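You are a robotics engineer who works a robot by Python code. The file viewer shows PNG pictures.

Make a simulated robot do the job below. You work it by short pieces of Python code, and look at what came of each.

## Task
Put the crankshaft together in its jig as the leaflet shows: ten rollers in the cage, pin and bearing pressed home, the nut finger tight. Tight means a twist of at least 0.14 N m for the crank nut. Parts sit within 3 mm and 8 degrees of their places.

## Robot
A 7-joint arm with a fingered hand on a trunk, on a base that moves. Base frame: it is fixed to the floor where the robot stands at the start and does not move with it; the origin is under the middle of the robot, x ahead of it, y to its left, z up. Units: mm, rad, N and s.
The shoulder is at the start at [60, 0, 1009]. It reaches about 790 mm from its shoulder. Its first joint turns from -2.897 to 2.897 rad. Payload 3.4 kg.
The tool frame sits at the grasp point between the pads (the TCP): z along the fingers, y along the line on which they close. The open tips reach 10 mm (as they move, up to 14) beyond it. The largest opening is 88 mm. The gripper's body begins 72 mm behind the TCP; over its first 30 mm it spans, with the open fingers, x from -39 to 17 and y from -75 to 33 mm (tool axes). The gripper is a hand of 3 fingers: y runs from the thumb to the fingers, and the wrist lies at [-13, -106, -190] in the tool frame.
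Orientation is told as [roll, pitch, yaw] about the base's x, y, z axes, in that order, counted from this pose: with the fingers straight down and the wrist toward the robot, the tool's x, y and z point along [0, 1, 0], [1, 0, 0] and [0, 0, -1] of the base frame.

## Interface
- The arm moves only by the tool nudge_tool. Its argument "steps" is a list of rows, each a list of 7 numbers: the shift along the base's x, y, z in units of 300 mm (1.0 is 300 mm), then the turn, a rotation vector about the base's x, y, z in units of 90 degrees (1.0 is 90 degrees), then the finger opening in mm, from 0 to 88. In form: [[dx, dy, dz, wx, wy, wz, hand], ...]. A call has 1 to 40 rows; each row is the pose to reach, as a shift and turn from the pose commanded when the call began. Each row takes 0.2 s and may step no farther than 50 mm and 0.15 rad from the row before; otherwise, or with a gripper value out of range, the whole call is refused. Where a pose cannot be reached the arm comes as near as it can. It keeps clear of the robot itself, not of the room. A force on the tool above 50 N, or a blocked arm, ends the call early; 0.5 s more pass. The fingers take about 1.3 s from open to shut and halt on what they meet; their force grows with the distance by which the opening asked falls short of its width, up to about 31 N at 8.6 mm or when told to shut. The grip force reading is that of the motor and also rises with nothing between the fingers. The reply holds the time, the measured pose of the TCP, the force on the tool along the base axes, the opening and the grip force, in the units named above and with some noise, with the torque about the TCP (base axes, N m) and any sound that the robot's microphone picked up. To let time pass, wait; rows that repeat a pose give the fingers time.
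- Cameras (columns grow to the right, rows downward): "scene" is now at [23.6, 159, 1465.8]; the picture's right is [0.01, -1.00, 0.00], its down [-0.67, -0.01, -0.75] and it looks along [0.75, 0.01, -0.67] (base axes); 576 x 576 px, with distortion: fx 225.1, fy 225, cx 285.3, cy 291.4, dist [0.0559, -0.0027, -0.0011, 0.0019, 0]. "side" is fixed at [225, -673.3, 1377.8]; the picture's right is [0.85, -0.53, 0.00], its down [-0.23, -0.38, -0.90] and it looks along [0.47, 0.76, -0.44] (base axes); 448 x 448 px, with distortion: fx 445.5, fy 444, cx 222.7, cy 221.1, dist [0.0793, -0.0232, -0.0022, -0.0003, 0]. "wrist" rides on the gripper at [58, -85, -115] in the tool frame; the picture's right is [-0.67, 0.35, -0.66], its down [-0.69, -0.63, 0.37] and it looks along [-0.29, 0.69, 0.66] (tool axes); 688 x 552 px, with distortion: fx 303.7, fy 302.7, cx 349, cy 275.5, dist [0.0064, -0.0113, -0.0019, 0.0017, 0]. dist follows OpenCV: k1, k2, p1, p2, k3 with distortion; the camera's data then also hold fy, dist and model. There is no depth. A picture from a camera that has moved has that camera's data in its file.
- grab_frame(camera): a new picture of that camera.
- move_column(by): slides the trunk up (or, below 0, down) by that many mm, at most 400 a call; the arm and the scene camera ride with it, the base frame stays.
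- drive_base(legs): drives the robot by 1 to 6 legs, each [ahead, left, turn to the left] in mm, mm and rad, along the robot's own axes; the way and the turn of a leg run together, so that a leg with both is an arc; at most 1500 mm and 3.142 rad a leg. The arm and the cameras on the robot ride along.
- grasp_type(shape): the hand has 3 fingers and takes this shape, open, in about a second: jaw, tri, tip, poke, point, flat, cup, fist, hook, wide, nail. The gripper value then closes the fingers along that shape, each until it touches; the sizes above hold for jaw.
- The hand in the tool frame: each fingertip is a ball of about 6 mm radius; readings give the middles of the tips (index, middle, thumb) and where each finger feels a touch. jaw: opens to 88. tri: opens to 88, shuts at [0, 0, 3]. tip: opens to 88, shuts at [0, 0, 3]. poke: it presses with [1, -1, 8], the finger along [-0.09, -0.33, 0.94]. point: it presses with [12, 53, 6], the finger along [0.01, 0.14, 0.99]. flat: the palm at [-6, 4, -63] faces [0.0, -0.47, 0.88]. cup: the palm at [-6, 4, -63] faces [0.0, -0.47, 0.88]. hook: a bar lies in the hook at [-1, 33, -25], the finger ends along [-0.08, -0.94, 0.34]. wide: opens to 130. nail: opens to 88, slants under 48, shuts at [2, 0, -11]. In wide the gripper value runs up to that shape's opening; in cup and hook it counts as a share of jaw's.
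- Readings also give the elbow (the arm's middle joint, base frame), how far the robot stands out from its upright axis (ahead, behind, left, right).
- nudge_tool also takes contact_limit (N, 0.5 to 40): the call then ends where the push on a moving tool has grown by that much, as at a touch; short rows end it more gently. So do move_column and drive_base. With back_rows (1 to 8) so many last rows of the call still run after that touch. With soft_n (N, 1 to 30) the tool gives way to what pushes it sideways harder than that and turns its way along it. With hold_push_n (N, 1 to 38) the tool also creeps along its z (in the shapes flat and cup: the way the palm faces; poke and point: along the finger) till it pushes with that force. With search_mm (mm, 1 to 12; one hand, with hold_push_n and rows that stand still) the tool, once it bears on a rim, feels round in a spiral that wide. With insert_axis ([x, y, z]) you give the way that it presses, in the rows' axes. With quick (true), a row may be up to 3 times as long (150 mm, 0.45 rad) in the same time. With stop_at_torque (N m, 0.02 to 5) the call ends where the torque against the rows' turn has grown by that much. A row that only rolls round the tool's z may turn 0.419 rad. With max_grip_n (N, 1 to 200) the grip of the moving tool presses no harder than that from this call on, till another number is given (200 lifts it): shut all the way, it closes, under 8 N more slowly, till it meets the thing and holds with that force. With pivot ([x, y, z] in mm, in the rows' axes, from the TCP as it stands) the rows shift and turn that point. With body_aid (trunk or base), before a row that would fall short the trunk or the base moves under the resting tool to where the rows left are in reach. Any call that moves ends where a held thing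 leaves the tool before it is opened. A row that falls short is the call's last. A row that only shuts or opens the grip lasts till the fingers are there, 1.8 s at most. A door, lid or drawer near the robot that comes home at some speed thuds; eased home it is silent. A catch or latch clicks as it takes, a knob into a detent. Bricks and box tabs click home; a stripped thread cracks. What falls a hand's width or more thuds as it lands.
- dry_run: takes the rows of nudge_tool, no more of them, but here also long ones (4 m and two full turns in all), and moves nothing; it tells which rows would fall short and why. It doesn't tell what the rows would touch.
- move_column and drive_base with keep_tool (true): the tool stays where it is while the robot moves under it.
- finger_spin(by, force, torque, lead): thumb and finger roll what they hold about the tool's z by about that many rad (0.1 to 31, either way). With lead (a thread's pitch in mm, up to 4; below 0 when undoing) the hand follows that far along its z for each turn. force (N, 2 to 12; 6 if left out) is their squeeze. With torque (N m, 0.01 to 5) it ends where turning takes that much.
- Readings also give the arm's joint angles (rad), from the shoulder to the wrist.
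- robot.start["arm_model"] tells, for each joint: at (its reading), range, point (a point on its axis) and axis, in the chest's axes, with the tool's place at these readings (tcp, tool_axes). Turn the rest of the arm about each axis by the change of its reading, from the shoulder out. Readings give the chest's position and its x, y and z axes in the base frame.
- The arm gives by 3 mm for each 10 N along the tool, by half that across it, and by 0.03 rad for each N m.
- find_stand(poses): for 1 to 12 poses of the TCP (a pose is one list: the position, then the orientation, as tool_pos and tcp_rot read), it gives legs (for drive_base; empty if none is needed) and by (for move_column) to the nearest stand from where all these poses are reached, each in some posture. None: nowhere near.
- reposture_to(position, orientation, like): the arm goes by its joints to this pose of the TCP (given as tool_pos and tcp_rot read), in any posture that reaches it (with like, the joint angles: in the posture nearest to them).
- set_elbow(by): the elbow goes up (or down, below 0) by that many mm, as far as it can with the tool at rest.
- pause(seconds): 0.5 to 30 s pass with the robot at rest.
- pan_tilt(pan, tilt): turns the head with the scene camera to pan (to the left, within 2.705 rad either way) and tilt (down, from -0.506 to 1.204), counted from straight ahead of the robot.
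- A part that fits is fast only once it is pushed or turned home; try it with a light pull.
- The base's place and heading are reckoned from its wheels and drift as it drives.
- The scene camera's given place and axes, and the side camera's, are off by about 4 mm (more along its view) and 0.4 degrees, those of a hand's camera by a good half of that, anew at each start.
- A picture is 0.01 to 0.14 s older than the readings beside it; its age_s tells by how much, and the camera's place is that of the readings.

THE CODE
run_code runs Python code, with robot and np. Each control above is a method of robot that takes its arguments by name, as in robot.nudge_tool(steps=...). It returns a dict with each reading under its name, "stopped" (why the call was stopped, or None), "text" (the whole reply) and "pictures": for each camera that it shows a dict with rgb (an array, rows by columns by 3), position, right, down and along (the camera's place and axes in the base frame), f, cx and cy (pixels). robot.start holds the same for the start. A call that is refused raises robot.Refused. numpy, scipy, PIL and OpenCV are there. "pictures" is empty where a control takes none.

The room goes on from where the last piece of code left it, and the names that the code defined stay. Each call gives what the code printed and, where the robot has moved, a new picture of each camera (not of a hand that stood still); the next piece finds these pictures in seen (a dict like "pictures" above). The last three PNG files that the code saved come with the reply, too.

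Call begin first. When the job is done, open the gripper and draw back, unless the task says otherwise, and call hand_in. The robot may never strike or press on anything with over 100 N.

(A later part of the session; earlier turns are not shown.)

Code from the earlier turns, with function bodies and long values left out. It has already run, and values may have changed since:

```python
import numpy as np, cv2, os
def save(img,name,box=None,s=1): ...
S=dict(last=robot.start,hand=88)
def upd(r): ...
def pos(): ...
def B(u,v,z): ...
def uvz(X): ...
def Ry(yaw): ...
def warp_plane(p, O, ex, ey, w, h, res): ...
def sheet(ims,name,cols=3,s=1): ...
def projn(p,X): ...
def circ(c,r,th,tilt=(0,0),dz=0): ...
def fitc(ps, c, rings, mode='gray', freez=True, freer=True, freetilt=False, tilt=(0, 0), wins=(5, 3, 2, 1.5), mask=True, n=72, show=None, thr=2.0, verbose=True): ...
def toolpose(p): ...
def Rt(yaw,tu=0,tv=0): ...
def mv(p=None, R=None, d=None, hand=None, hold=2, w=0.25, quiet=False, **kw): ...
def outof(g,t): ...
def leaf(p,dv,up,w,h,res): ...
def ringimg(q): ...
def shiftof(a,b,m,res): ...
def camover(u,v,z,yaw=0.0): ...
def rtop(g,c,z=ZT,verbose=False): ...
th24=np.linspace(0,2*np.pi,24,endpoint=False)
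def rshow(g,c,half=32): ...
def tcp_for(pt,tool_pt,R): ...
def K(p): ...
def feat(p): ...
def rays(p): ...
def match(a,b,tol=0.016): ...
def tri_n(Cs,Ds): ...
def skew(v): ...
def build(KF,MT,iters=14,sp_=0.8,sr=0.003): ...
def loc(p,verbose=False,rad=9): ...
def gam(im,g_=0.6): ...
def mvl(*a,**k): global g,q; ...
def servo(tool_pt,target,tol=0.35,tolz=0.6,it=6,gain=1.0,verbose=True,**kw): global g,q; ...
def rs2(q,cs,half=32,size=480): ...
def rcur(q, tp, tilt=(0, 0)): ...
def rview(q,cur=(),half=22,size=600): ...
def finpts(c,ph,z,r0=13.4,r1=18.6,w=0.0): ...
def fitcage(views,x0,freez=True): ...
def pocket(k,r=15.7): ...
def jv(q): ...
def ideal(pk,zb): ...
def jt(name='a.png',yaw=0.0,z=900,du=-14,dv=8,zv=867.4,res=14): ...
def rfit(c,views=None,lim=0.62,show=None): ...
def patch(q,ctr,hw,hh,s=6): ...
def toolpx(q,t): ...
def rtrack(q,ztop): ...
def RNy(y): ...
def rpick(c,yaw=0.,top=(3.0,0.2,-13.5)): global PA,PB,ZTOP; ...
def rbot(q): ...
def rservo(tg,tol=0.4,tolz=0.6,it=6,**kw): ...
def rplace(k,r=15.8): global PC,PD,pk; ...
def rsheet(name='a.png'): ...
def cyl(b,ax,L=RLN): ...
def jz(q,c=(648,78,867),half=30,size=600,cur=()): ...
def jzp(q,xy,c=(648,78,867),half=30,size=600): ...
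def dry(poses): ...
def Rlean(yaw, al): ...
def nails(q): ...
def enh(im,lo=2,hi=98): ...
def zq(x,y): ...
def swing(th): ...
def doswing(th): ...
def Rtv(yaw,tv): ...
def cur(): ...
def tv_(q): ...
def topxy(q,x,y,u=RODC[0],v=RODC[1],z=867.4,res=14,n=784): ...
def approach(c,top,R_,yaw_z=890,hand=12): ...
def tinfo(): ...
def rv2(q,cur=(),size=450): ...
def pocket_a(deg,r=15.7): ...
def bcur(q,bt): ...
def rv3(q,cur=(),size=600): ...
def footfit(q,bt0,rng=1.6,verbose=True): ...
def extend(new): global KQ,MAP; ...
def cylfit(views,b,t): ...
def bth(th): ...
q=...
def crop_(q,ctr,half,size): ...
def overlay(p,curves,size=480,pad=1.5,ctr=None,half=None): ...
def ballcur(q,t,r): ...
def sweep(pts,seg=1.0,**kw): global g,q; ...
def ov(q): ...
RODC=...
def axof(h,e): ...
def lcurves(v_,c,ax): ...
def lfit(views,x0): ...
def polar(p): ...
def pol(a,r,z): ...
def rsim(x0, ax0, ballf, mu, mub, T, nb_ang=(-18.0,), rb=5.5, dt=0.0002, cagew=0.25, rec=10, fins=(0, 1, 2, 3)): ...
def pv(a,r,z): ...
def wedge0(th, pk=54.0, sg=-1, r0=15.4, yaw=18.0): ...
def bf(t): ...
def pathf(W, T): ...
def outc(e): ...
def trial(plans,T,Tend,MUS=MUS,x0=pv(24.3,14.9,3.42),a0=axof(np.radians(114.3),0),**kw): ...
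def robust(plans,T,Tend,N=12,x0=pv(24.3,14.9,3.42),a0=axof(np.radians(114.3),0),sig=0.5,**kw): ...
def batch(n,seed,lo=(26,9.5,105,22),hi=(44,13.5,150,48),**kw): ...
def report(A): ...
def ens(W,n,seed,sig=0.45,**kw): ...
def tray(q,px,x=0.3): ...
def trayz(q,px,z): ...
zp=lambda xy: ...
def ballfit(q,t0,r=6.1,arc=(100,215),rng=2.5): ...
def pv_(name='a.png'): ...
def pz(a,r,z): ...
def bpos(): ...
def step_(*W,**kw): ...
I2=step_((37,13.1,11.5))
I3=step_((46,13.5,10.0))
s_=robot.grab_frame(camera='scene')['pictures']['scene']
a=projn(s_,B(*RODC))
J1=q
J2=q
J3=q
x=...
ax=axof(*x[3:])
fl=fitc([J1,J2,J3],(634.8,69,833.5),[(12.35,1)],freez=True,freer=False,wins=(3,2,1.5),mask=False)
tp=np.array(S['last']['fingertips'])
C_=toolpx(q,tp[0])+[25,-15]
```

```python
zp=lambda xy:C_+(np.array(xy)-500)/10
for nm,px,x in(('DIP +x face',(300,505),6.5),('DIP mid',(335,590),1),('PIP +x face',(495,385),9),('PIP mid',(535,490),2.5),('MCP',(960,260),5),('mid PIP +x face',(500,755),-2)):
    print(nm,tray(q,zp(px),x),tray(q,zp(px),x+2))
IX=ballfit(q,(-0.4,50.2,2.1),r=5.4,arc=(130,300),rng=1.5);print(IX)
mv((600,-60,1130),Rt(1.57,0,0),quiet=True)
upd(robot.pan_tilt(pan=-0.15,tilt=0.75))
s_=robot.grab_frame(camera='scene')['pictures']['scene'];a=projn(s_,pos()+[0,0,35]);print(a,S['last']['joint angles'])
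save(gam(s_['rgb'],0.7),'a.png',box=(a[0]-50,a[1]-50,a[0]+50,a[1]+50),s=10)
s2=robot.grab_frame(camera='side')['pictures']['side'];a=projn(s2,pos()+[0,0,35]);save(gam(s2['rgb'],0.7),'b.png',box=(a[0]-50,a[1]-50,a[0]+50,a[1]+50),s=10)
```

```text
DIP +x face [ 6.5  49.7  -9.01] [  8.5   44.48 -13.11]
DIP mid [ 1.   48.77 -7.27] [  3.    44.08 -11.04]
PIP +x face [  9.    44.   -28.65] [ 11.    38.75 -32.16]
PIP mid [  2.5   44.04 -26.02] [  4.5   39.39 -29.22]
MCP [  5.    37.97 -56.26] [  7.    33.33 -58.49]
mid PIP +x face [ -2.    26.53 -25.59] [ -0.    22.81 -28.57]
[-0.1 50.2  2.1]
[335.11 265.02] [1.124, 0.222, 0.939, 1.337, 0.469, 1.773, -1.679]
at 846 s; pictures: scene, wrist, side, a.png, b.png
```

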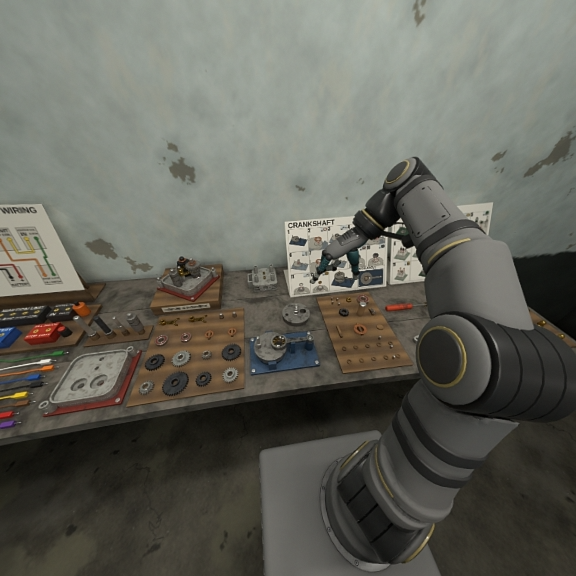

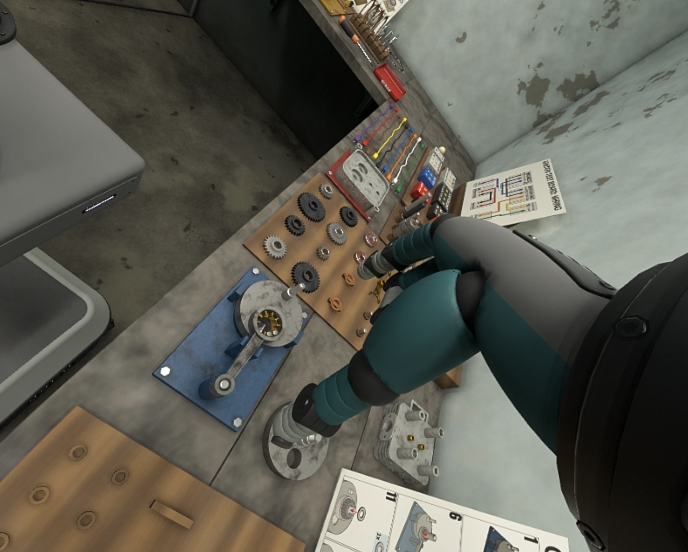

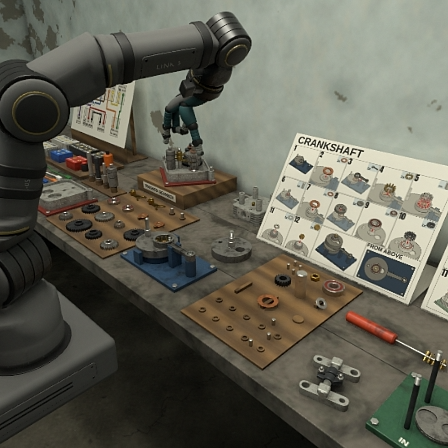

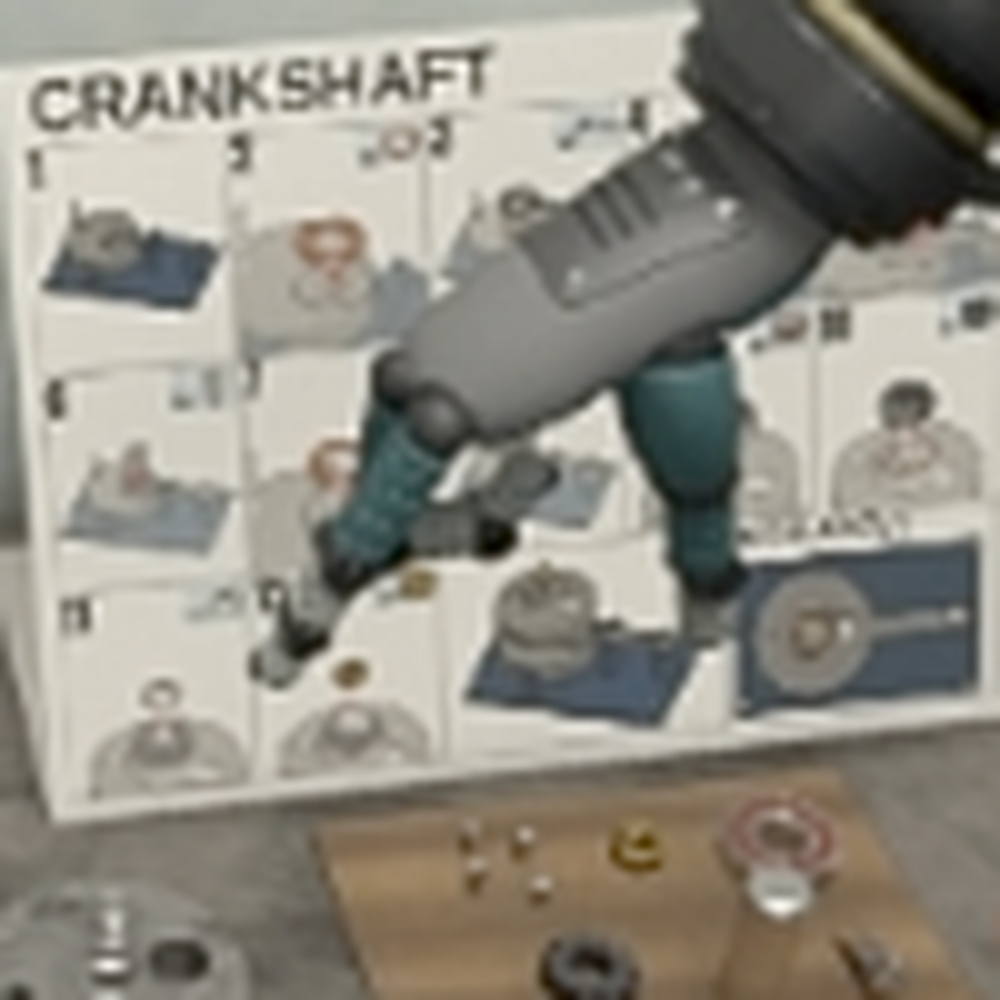

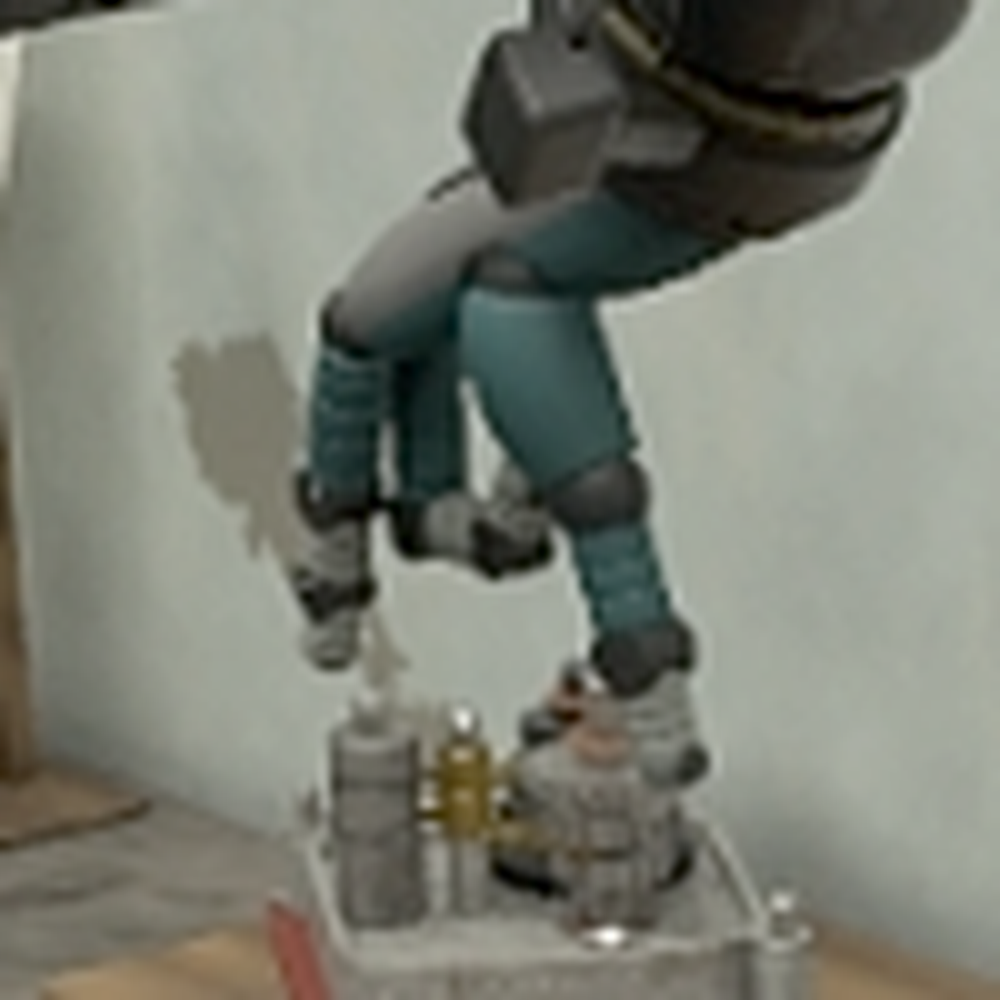

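```python
print(uvz(s_['position']))
dry([((470,-40,1290),Rt(1.57,0,0)),((470,-40,1290),Rt(1.3,0,0))])
def prof(s_,x=0.,res=7,cy=10,cz=-35,w=150,h=110):
    tp_,tR=toolpose(S['g']);im=warp_plane(s_,tp_+tR@np.array([x,cy,cz]),-tR[:,1],tR[:,2],w,h,res).copy();im=np.ascontiguousarray(gam(im,0.7));H,W=im.shape[:2]
    for yy in range(-60,81,10):
        X=int((W-1)/2-(yy-cy)*res);cv2.putText(im,str(yy),(X-10,14),0,0.45,(255,0,0),1)
        for zz in range(-80,21,10): cv2.circle(im,(X,int((H-1)/2+(zz-cz)*res)),1,(255,0,0),-1)
    for zz in range(-80,21,10): cv2.putText(im,str(zz),(2,int((H-1)/2+(zz-cz)*res)+4),0,0.45,(255,0,0),1)
    return im
save(prof(s_),'a.png')
```

```text
[ 217.23  106.71 1461.4 ]
would fall short: row 1 (row 1: joint 6 at its end (1 is at the shoulder); short by 31.0 mm and 0.0 rad; another posture of the arm reaches the last pose; with body_aid the robot looks for a place from which the rows are in reach)
fingertips at the last pose, as now bent (base frame): [[470.0, 116.0, 1289.0], [475.0, 62.0, 1330.0], [465.0, 15.0, 1290.0]]
at 848 s; pictures: scene, wrist, side, a.png
```

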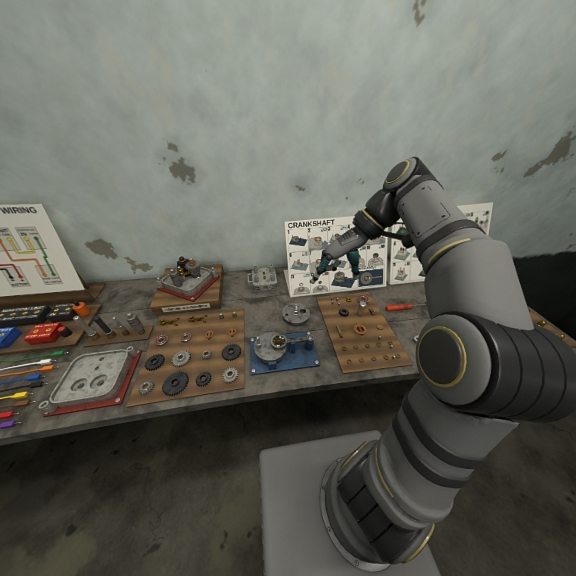

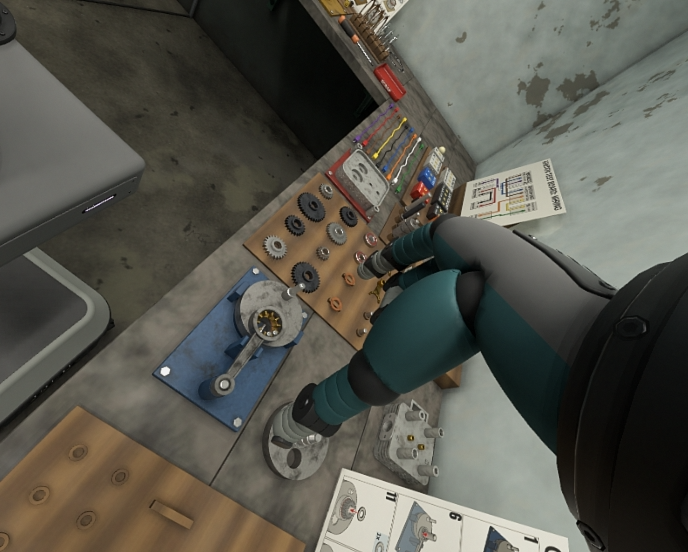

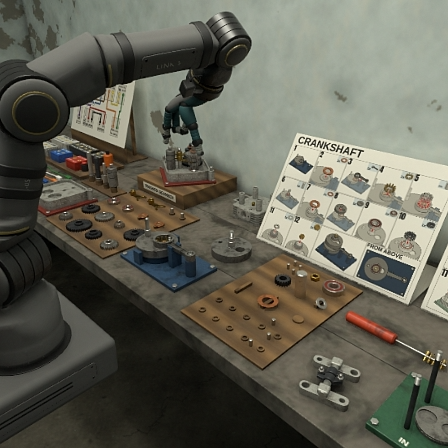

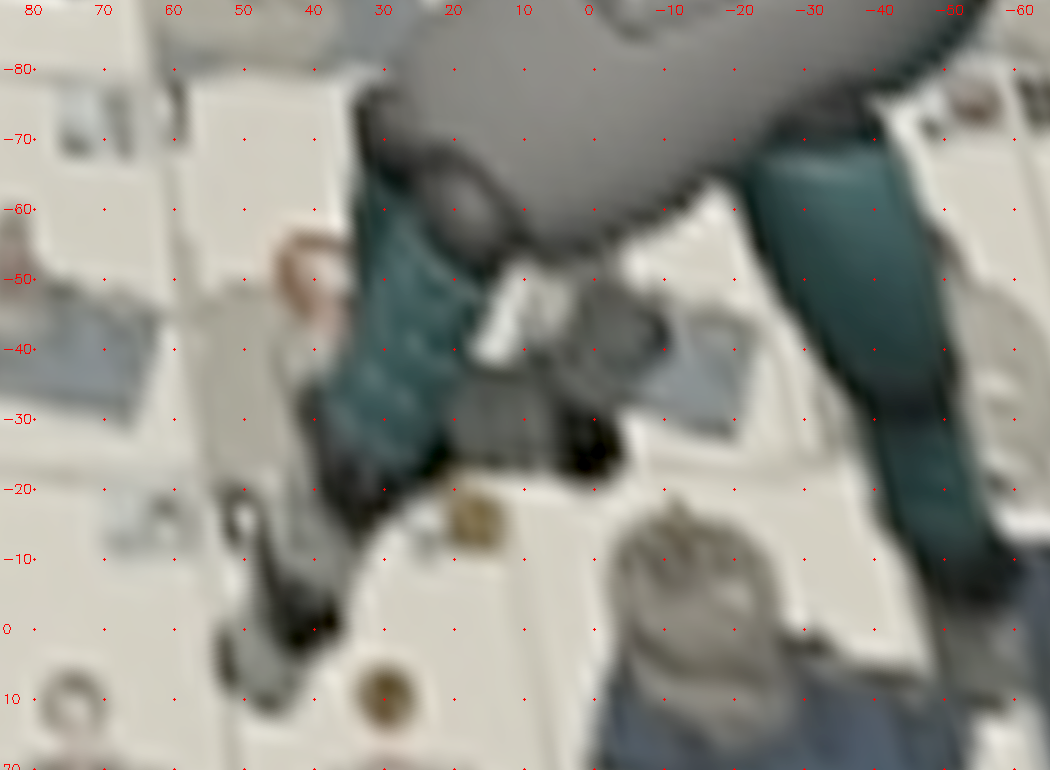

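```python
W=[(24,13.3,14.1),(31.6,12.3,12.45),(31.6,12.3,12.45),(41.9,13.0,11.15),(41.9,13.0,11.15),(52.1,12.8,9.75),(52.1,12.8,9.75)];T=[0,0.1,0.15,0.45,0.7,1.0,1.4]
cases=[(mu_,mb) for mu_ in(0.02,0.05,0.1,0.15,0.2,0.3) for mb in(0.05,0.15,0.3,1.0) if mb>=mu_];cs=np.array(cases);n=len(cs)
for kw in(dict(),dict(wc=2.0,ch=0.6,wr=19.3)):
    o=rsim(np.tile(pv(25.4,14.9,3.42),(n,1)),np.tile(pv(115.4,1,0.),(n,1)),pathf([W]*n,T),cs[:,0],cs[:,1],1.4,rb=6.1,kb=1.8e6,rec=14,**kw);print(kw)
    for i in range(n): print(cases[i],'at stop2',outc(o[7,i]),'r %.1f F %.2f phi %.0f'%(o[7,i,2],o[7,i,5],o[7,i,4]),'| end',outc(o[-1,i]),'F %.2f phi %.0f'%(o[-1,i,5],o[-1,i,4]))
```

```text
{}
(0.02, 0.05) at stop2   UP  r 15.9 F 0.00 phi -169 | end   UP  F 0.04 phi -356
(0.02, 0.15) at stop2   UP  r 15.9 F 0.00 phi -181 | end   UP  F 0.00 phi -307
(0.02, 0.3) at stop2   UP  r 15.7 F 0.00 phi -194 | end   UP  F 0.00 phi -325
(0.02, 1.0) at stop2   UP  r 15.8 F 0.00 phi -189 | end   UP  F 0.10 phi -351
(0.05, 0.05) at stop2 87@26 r 15.2 F 1.90 phi -1 | end   UP  F 0.00 phi -194
(0.05, 0.15) at stop2   UP  r 15.2 F 0.00 phi -132 | end   UP  F 0.00 phi -158
(0.05, 0.3) at stop2   UP  r 15.5 F 0.00 phi -136 | end   UP  F 0.00 phi -169
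(0.05, 1.0) at stop2 35@49 r 19.7 F 0.00 phi -103 | end   UP  F 0.00 phi -117
(0.1, 0.15) at stop2 86@26 r 15.2 F 1.96 phi 0 | end   UP  F 0.00 phi -105
(0.1, 0.3) at stop2 82@31 r 15.3 F 2.07 phi 0 | end   UP  F 0.00 phi -90
(0.1, 1.0) at stop2 83@33 r 15.3 F 2.05 phi 0 | end 59@43 F 0.00 phi -29
(0.15, 0.15) at stop2 87@26 r 15.1 F 1.98 phi 0 | end 57@45 F 0.00 phi -76
(0.15, 0.3) at stop2 83@30 r 15.3 F 1.98 phi 0 | end 57@43 F 0.00 phi -55
(0.15, 1.0) at stop2 83@33 r 15.3 F 2.07 phi 0 | end 55@44 F 1.28 phi -12
(0.2, 0.3) at stop2 82@28 r 15.3 F 2.12 phi 0 | end 57@43 F 0.00 phi -39
(0.2, 1.0) at stop2 80@32 r 15.4 F 2.17 phi 0 | end 56@44 F 1.95 phi -8
(0.3, 0.3) at stop2 84@27 r 15.0 F 2.16 phi 0 | end 72@30 F 3.58 phi 0
(0.3, 1.0) at stop2 79@31 r 15.3 F 2.47 phi 0 | end 63@40 F 3.07 phi -0
{'wc': 2.0, 'ch': 0.6, 'wr': 19.3}
(0.02, 0.05) at stop2 90@69 r 15.4 F 0.00 phi -145 | end 84@439 F 0.00 phi -305
(0.02, 0.15) at stop2   UP  r 15.9 F 0.00 phi -158 | end   UP  F 0.00 phi -228
(0.02, 0.3) at stop2   UP  r 16.0 F 0.00 phi -188 | end   UP  F 0.06 phi -354
(0.02, 1.0) at stop2   UP  r 15.5 F 0.00 phi -164 | end   UP  F 0.00 phi -254
(0.05, 0.05) at stop2 88@27 r 15.5 F 1.84 phi -0 | end   UP  F 0.00 phi -191
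(0.05, 0.15) at stop2 59@45 r 16.1 F 0.00 phi -66 | end   UP  F 0.00 phi -141
(0.05, 0.3) at stop2 52@46 r 18.9 F 0.00 phi -99 | end   UP  F 0.00 phi -150
(0.05, 1.0) at stop2 84@34 r 15.6 F 1.95 phi -0 | end   UP  F 0.00 phi -166
(0.1, 0.15) at stop2 86@28 r 15.5 F 1.88 phi 0 | end   UP  F 0.00 phi -96
(0.1, 0.3) at stop2 84@32 r 15.6 F 1.93 phi 0 | end 56@45 F 0.00 phi -83
(0.1, 1.0) at stop2 83@33 r 15.6 F 1.96 phi 0 | end 60@45 F 0.00 phi -30
(0.15, 0.15) at stop2 87@27 r 15.4 F 1.95 phi 0 | end 57@44 F 0.00 phi -58
(0.15, 0.3) at stop2 83@30 r 15.6 F 1.96 phi 0 | end 60@45 F 0.00 phi -51
(0.15, 1.0) at stop2 82@33 r 15.6 F 2.11 phi 0 | end 54@44 F 1.07 phi -12
(0.2, 0.3) at stop2 85@29 r 15.2 F 2.09 phi 0 | end 62@44 F 0.00 phi -32
(0.2, 1.0) at stop2 82@33 r 15.6 F 2.13 phi 0 | end 56@45 F 1.83 phi -8
(0.3, 0.3) at stop2 83@28 r 15.4 F 2.14 phi 0 | end 70@31 F 3.32 phi 0
(0.3, 1.0) at stop2 81@30 r 14.8 F 2.79 phi 0 | end 64@41 F 2.79 phi 0
at 848 s; pictures: none, as the robot has not moved
```

```python
mv((640,-40,1050),Ry(0.3),quiet=True)
ims=[]
for pan in(-1.2,1.2,-2.4,2.4):
    upd(robot.pan_tilt(pan=pan,tilt=0.6));ims.append(robot.grab_frame(camera='scene')['pictures']['scene']['rgb'])
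upd(robot.pan_tilt(pan=0.0,tilt=0.73))
sheet([gam(i,0.8) for i in ims[:2]],'a.png',cols=2,s=1.7);sheet([gam(i,0.8) for i in ims[2:]],'b.png',cols=2,s=1.4)
```

```text
at 867 s; pictures: scene, wrist, side, a.png, b.png
```

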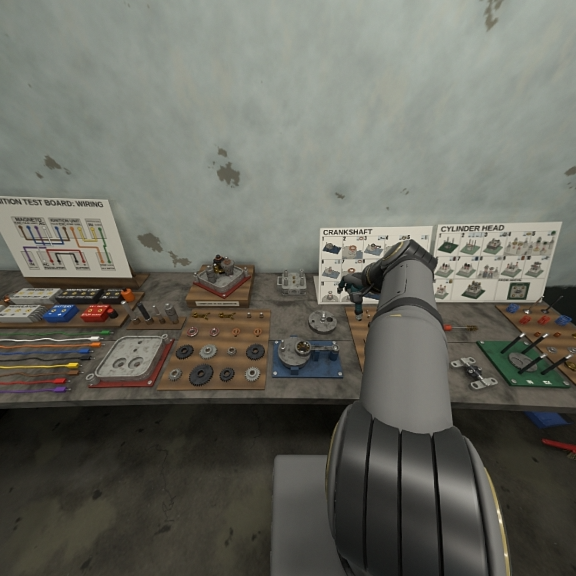

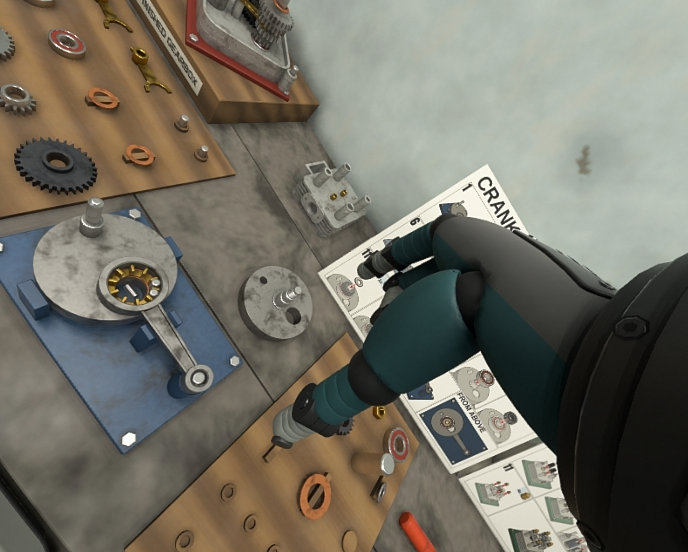

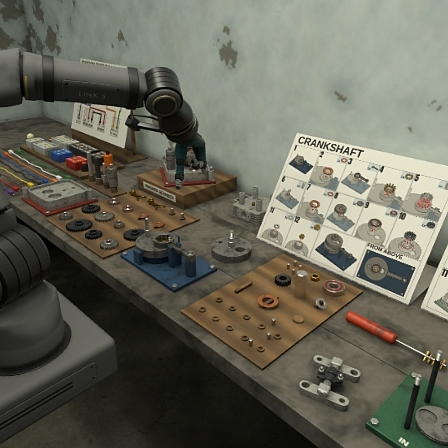

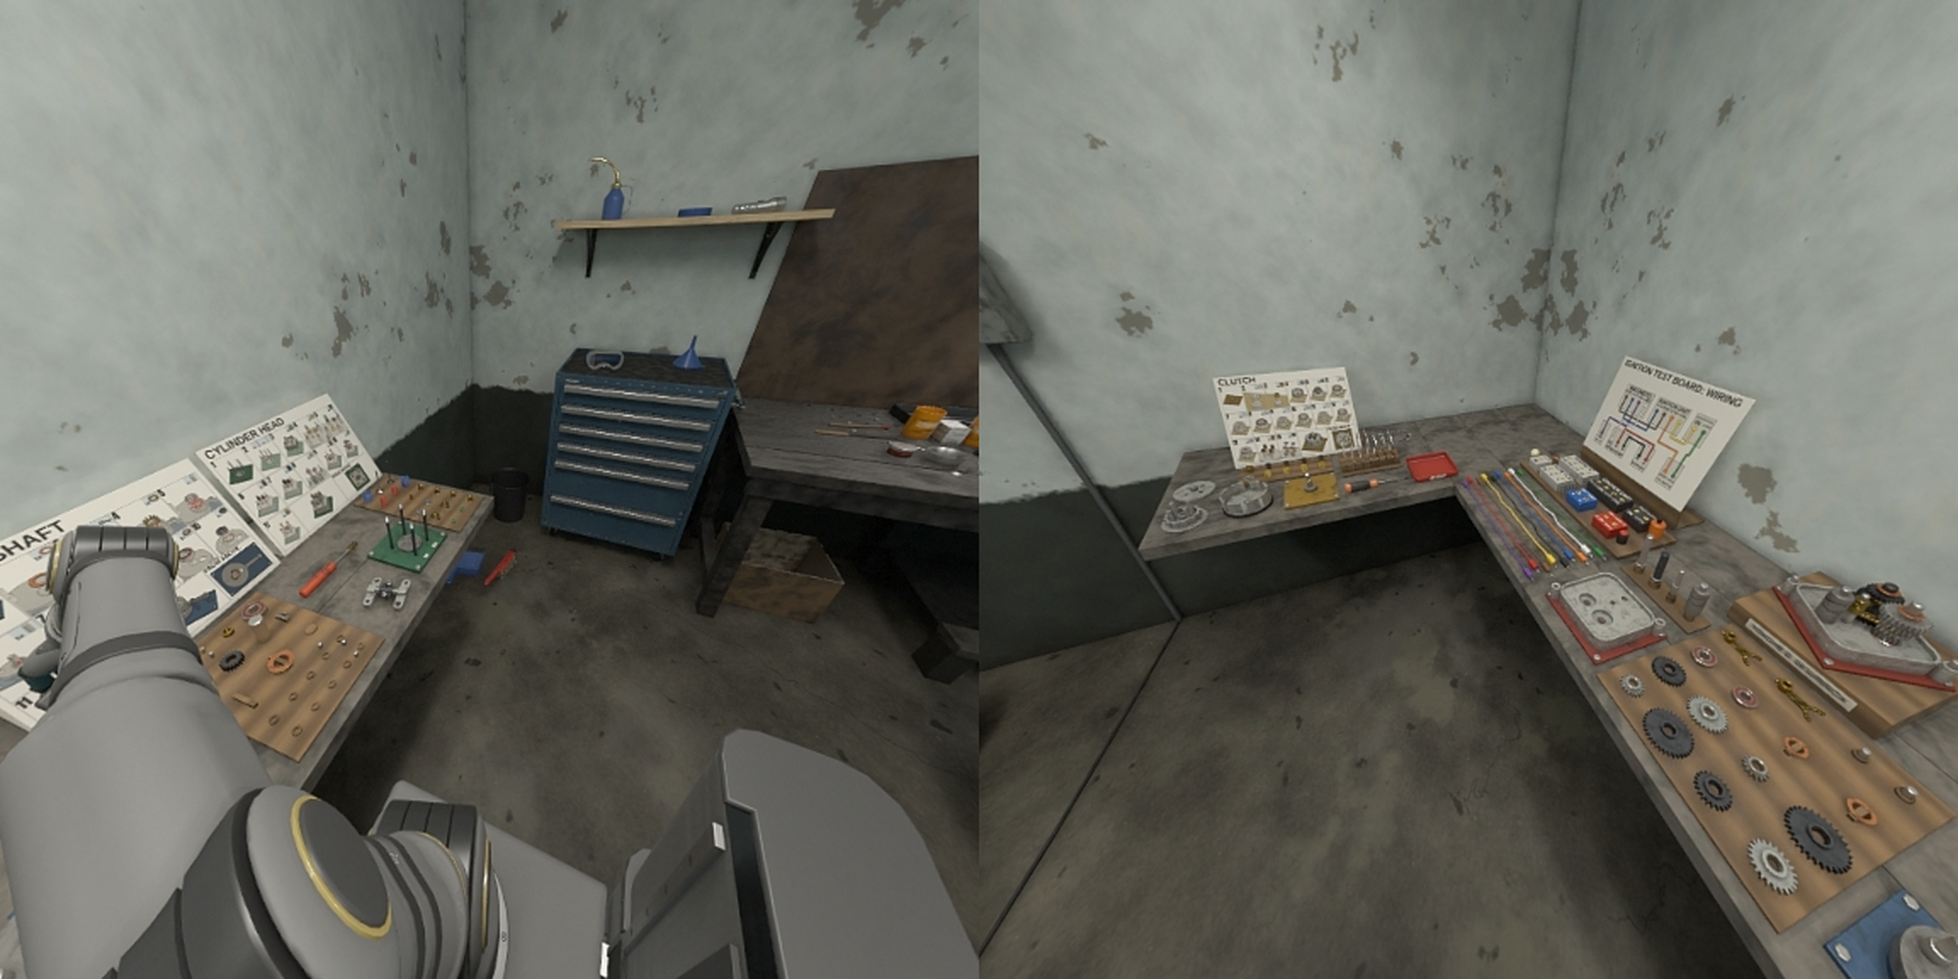

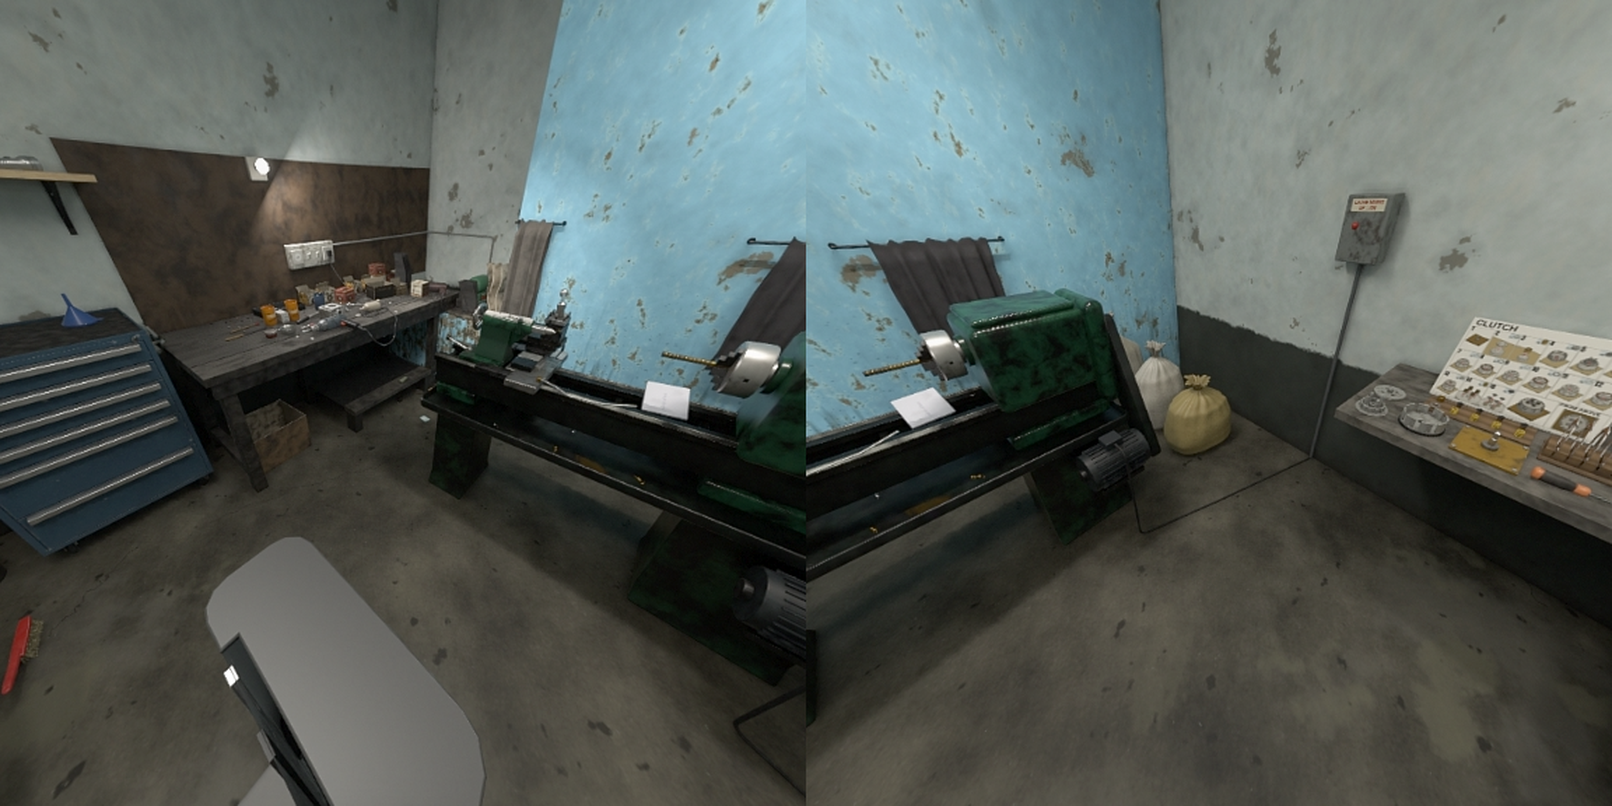

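```python
IX=np.array([-0.1,50.2,2.1]);IT=np.array([-0.2,-49.4,1.4]);IB=IX
RI=Rtv(0.0,0.36)
def force(T=1.0):
    r=upd(robot.pause(seconds=T));return uvz(np.array(r['mean force']))
mvl(tcp_for((668,100,900),IX,RI),RI);print(q['sig'],q['nin']);K1=q
mvl(d=np.array([668,100,862])-outof(q,IX));print(q['sig'],q['nin'])
F0=force(2);print('F0',F0)
for i in range(12):
    mvl(d=(0,0,-0.7));F=force(0.8)-F0;print(outof(q,IX),F,S['last']['fingertips'][0],S['last'].get('touch'))
    if F[2]>4: break
```

```text
0.11628149997294816 248
0.09545452819124656 206
F0 [ 0.02 -0.02 -0.1 ]
[668.84  99.39 861.41] [-0.27  0.1  -0.25] [-0.4, 50.2, 2.1] None
[668.27 100.14 860.95] [0.22 0.25 0.23] [-0.4, 50.2, 2.1] None
[667.82  99.96 860.48] [ 0.15 -0.07  0.02] [-0.4, 50.2, 2.1] None
[667.44  99.79 859.12] [ 0.09 -0.    0.17] [-0.4, 50.2, 2.1] None
[667.46  99.8  859.29] [-0.01  0.34 -0.06] [-0.4, 50.2, 2.1] None
[668.05 100.73 857.85] [-0.08  0.21  0.04] [-0.4, 50.2, 2.1] None
[667.91 100.4  856.87] [-0.14  0.27  0.11] [-0.4, 50.2, 2.1] None
[668.05  99.33 856.17] [0.02 0.12 0.25] [-0.4, 50.2, 2.1] None
[668.69  99.19 855.87] [-0.09  0.    0.45] [-0.2, 48.8, 2.0] None
[668.69  99.13 855.72] [ 0.35 -0.17  1.96] [0.4, 36.3, 5.3] [[2.6, 41.9, 9.6], None, None]
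[668.1   99.51 855.3 ] [-0.48 -0.81  4.13] [0.9, 40.0, 3.3] [[3.0, 43.4, 9.6], None, None]
at 915 s; pictures: scene, wrist, side
```

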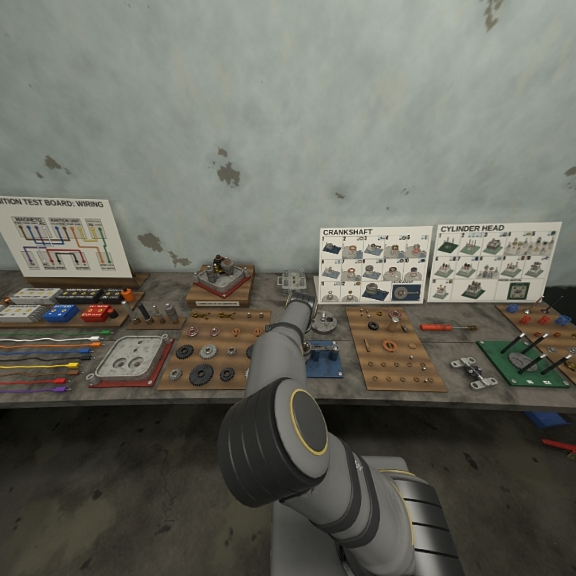

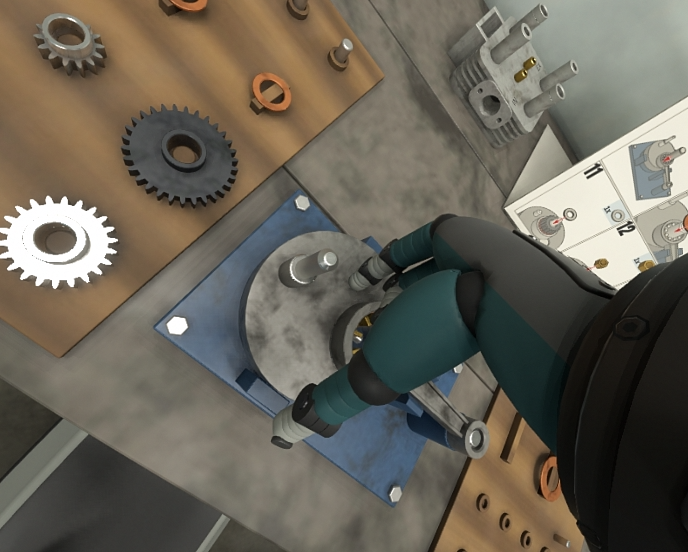

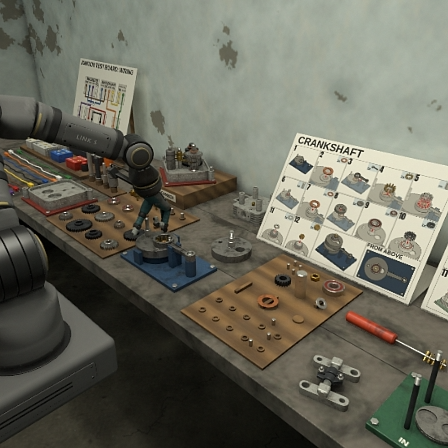

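```python
mvl(d=(0,0,10));print(S['last']['fingertips'])
RI=Rtv(0.0,0.1);mvl(tcp_for((680,112,864),IX,RI),RI);mvl(d=np.array([680,112,859])-outof(q,IX));print(S['last']['fingertips'],outof(q,IX))
def fs(): L=S['last'];return uvz(np.array(L['mean force']))
for i in range(10):
    mvl(d=(0,0,-0.7),hold=5);F=fs();print(outof(q,IX),F,S['last']['fingertips'][0],S['last'].get('touch'))
    if F[2]>3: break
for i in range(4):
    mvl(d=(-1.5,0,0),hold=4);F=fs();print('drag',outof(q,IX),F,S['last']['fingertips'][0],S['last'].get('touch'))
mvl(d=(0,0,12));print(S['last']['fingertips'])
```

```text
[[-0.5, 48.6, 2.0], [-8.2, -3.3, -38.8], [0.7, -50.8, 1.3]]
[[-0.5, 48.6, 2.0], [-8.2, -3.3, -38.8], [0.7, -50.8, 1.3]] [680.45 111.89 859.03]
[680.82 111.83 857.64] [ 0.14 -0.   -0.02] [-0.5, 48.6, 2.0] None
[680.05 112.46 857.17] [-0.13  0.09  0.27] [-0.5, 48.6, 2.0] None
[680.01 112.33 856.43] [-0.   -0.19  0.17] [-0.5, 48.6, 2.0] None
[680.   112.22 855.86] [0.33 0.08 0.06] [-0.5, 48.6, 2.0] None
[679.56 112.1  855.6 ] [-0.2   0.03  0.2 ] [-0.5, 48.6, 2.0] None
[680.03 112.59 854.69] [ 0.19 -0.21  1.33] [0.0, 48.3, 0.7] [[2.2, 50.6, 5.9], None, None]
[680.8  112.38 857.01] [1.34 0.7  7.19] [-0.1, 39.8, 4.7] [[2.7, 44.2, 9.0], None, None]
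drag [679.64 112.28 856.59] [ 0.81 -0.23  6.62] [-0.2, 41.1, 3.1] [[2.5, 45.3, 8.8], None, None]
drag [678.57 112.44 856.79] [2.75 0.42 6.67] [-0.8, 41.3, 3.8] [[3.4, 44.8, 8.8], None, None]
drag [676.87 112.76 856.78] [ 2.33 -0.29  7.04] [-0.8, 41.3, 3.8] [[2.9, 45.0, 9.3], None, None]
drag [674.8  112.39 856.63] [2.34 0.74 6.73] [0.2, 41.8, 4.2] [[2.9, 47.0, 8.1], None, None]
[[-1.0, 49.8, 1.7], [-8.2, -3.3, -38.8], [0.2, -51.0, 0.3]]
at 965 s; pictures: scene, wrist, side
```

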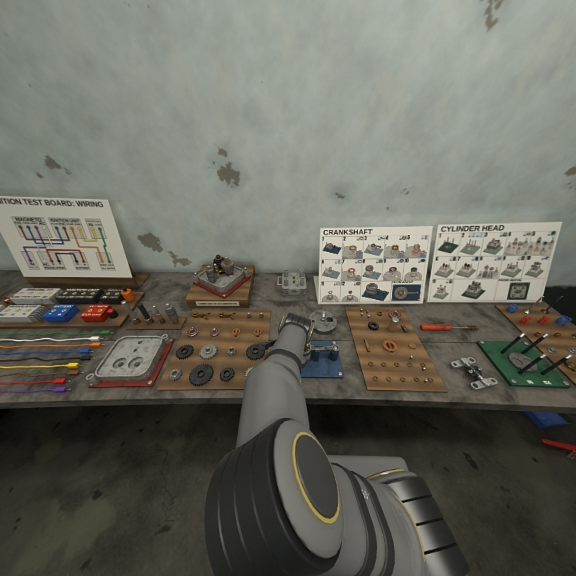

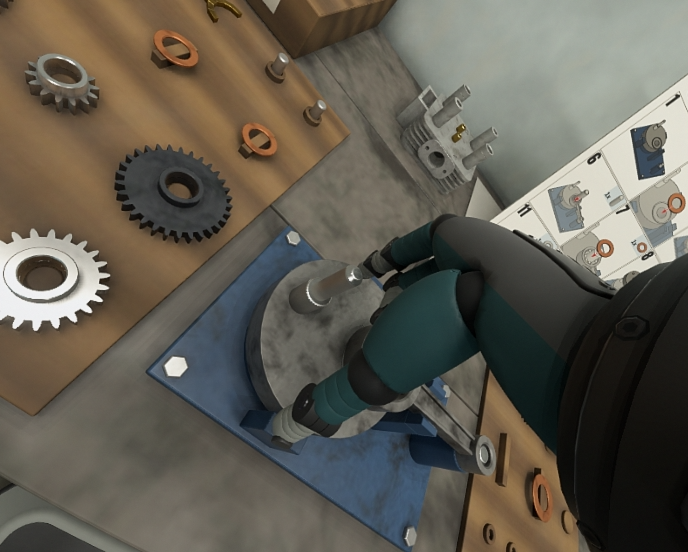

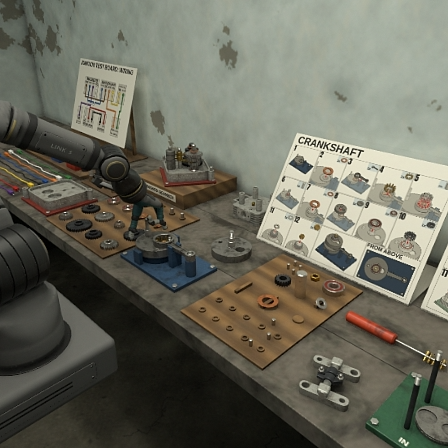

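```python
def lg(tag=''):
    L=S['last'];print(tag,outof(q,IB),fs(),'gap',L['finger_gap'],'grip',L['grip_force'],L['fingertips'][0 if IB[1]>-5 else 2],L.get('touch'),L['stopped'] or '')
mvl(d=np.array([680,112,857])-outof(q,IX),max_grip_n=1);lg()
for i in range(8):
    mvl(d=(0,0,-0.7),hold=4);lg()
    if fs()[2]>3: break
print(S['last']['text'])
for i in range(3):
    mvl(d=(-1.5,0,0),hold=4);lg('drag')
mvl(d=(0,0,12));lg()
```

```text
[680.58 111.94 857.91] [-0.05  0.32 -0.64] gap 83.1 grip 0.1 [0.0, 50.1, 1.2] None 
 [680.91 111.59 856.24] [0.11 0.07 0.13] gap 83.1 grip 0.1 [0.0, 50.1, 1.2] None 
 [680.92 111.58 856.24] [0.1  0.48 0.24] gap 83.1 grip 0.1 [0.0, 50.1, 1.2] None 
 [680.45 111.52 855.17] [-0.1   0.13  0.49] gap 83.1 grip 0.0 [-0.6, 49.7, 1.6] [[-0.5, 49.8, 7.1], None, None] 
 [681.11 111.38 855.13] [-0.2   0.09  0.89] gap 76.6 grip 0.1 [-0.5, 49.2, 1.9] [[0.0, 48.8, 7.9], None, None] 
 [681.66 111.26 856.98] [ 0.8  -1.32  6.84] gap 75.9 grip 0.1 [0.1, 40.2, 4.1] [[3.8, 44.9, 8.2], None, None] 
clock: 973.3
tool_pos: [591.0, 248.0, 863.3]
tcp_rot: [-0.003, 0.087, 0.222]
ft_force: [-0.3, -0.6, 6.2]
mean force: [1.07, -1.11, 6.84]
ft_torque: [0.11, -0.33, -0.07]
finger_gap: 75.9
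grip_force: 0.1
shape: tip
fingertips: [[0.1, 40.2, 4.1], [-8.2, -3.3, -38.8], [-0.8, -50.8, 1.5]]
touch: [[3.8, 44.9, 8.2], -, -]
joint angles: [1.457, -0.668, 1.723, 2.194, 1.044, 0.471, -0.38]
elbow: [231.8, 184.4, 1203.7]
joints allow a turn about the tool's z of: [2.967, -2.967]
trunk travel left (down, up): [-479.0, 111.0]
robot x, y, heading: [198.4, 5.3, 0.224]
stands out: [486.0, 267.0, 274.0, 268.0]
chest position: [198.9, 5.4, 1005.9]
chest axes: [[0.9746, 0.2242, 0.001], [-0.2242, 0.9746, -0.0007], [-0.0011, 0.0005, 1.0]]
head pan, tilt: [0.002, 0.73]
drag [679.85 111.01 856.62] [-0.54 -1.21  6.53] gap 75.7 grip 0.0 [-0.3, 41.5, 4.1] [[2.8, 46.0, 8.5], None, None] 
drag [678.91 110.95 856.62] [ 1.12 -0.23  4.72] gap 75.8 grip 0.0 [1.2, 41.6, 3.9] [[4.0, 46.8, 9.1], None, None] 
drag [677.42 111.48 856.96] [ 1.59 -0.23  5.84] gap 74.6 grip 0.0 [-0.6, 39.4, 4.1] [[2.6, 44.0, 9.2], None, None] 
 [675.83 112.09 866.52] [ 0.09 -0.15  0.12] gap 77.3 grip 0.1 [1.0, 49.1, 2.0] None
at 986 s; pictures: scene, wrist, side
```

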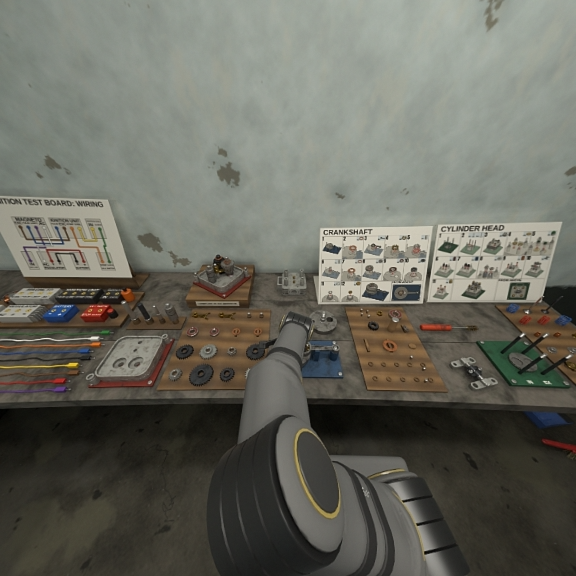

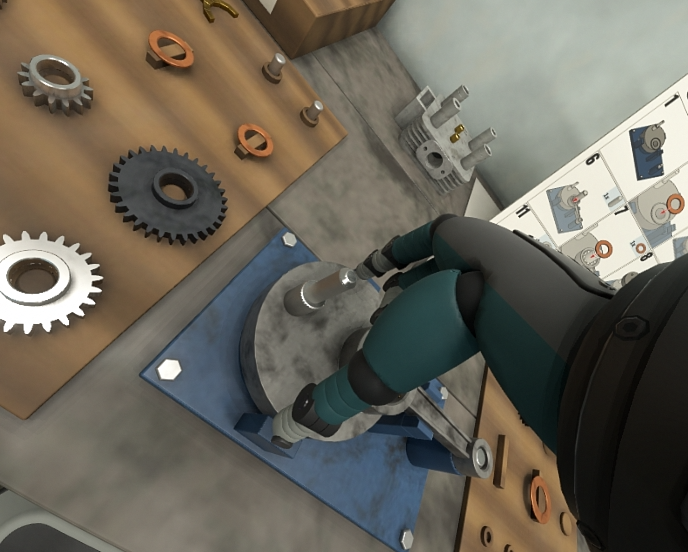

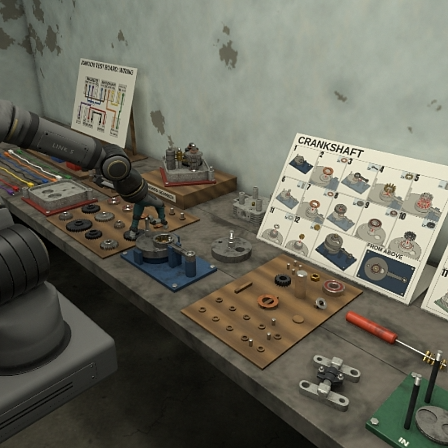

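```python
RI=Rtv(0.0,0.25);mvl(d=(0,0,45),max_grip_n=20)
mvl(tcp_for((655,131.5,905),IX,RI),RI);mvl(d=np.array([651,131.5,887])-outof(q,IX));lg()
save(jz(q,c=(640,131.5,890),half=45,size=600,cur=[ballcur(q,IX,5.4),circ((636,131.5,887),5.5,th24)]),'a.png')
```

```text
[650.66 130.63 886.56] [ 0.41 -0.15 -0.95] gap 77.6 grip 0.1 [0.3, 48.8, 1.5] None
at 995 s; pictures: scene, wrist, side, a.png
```

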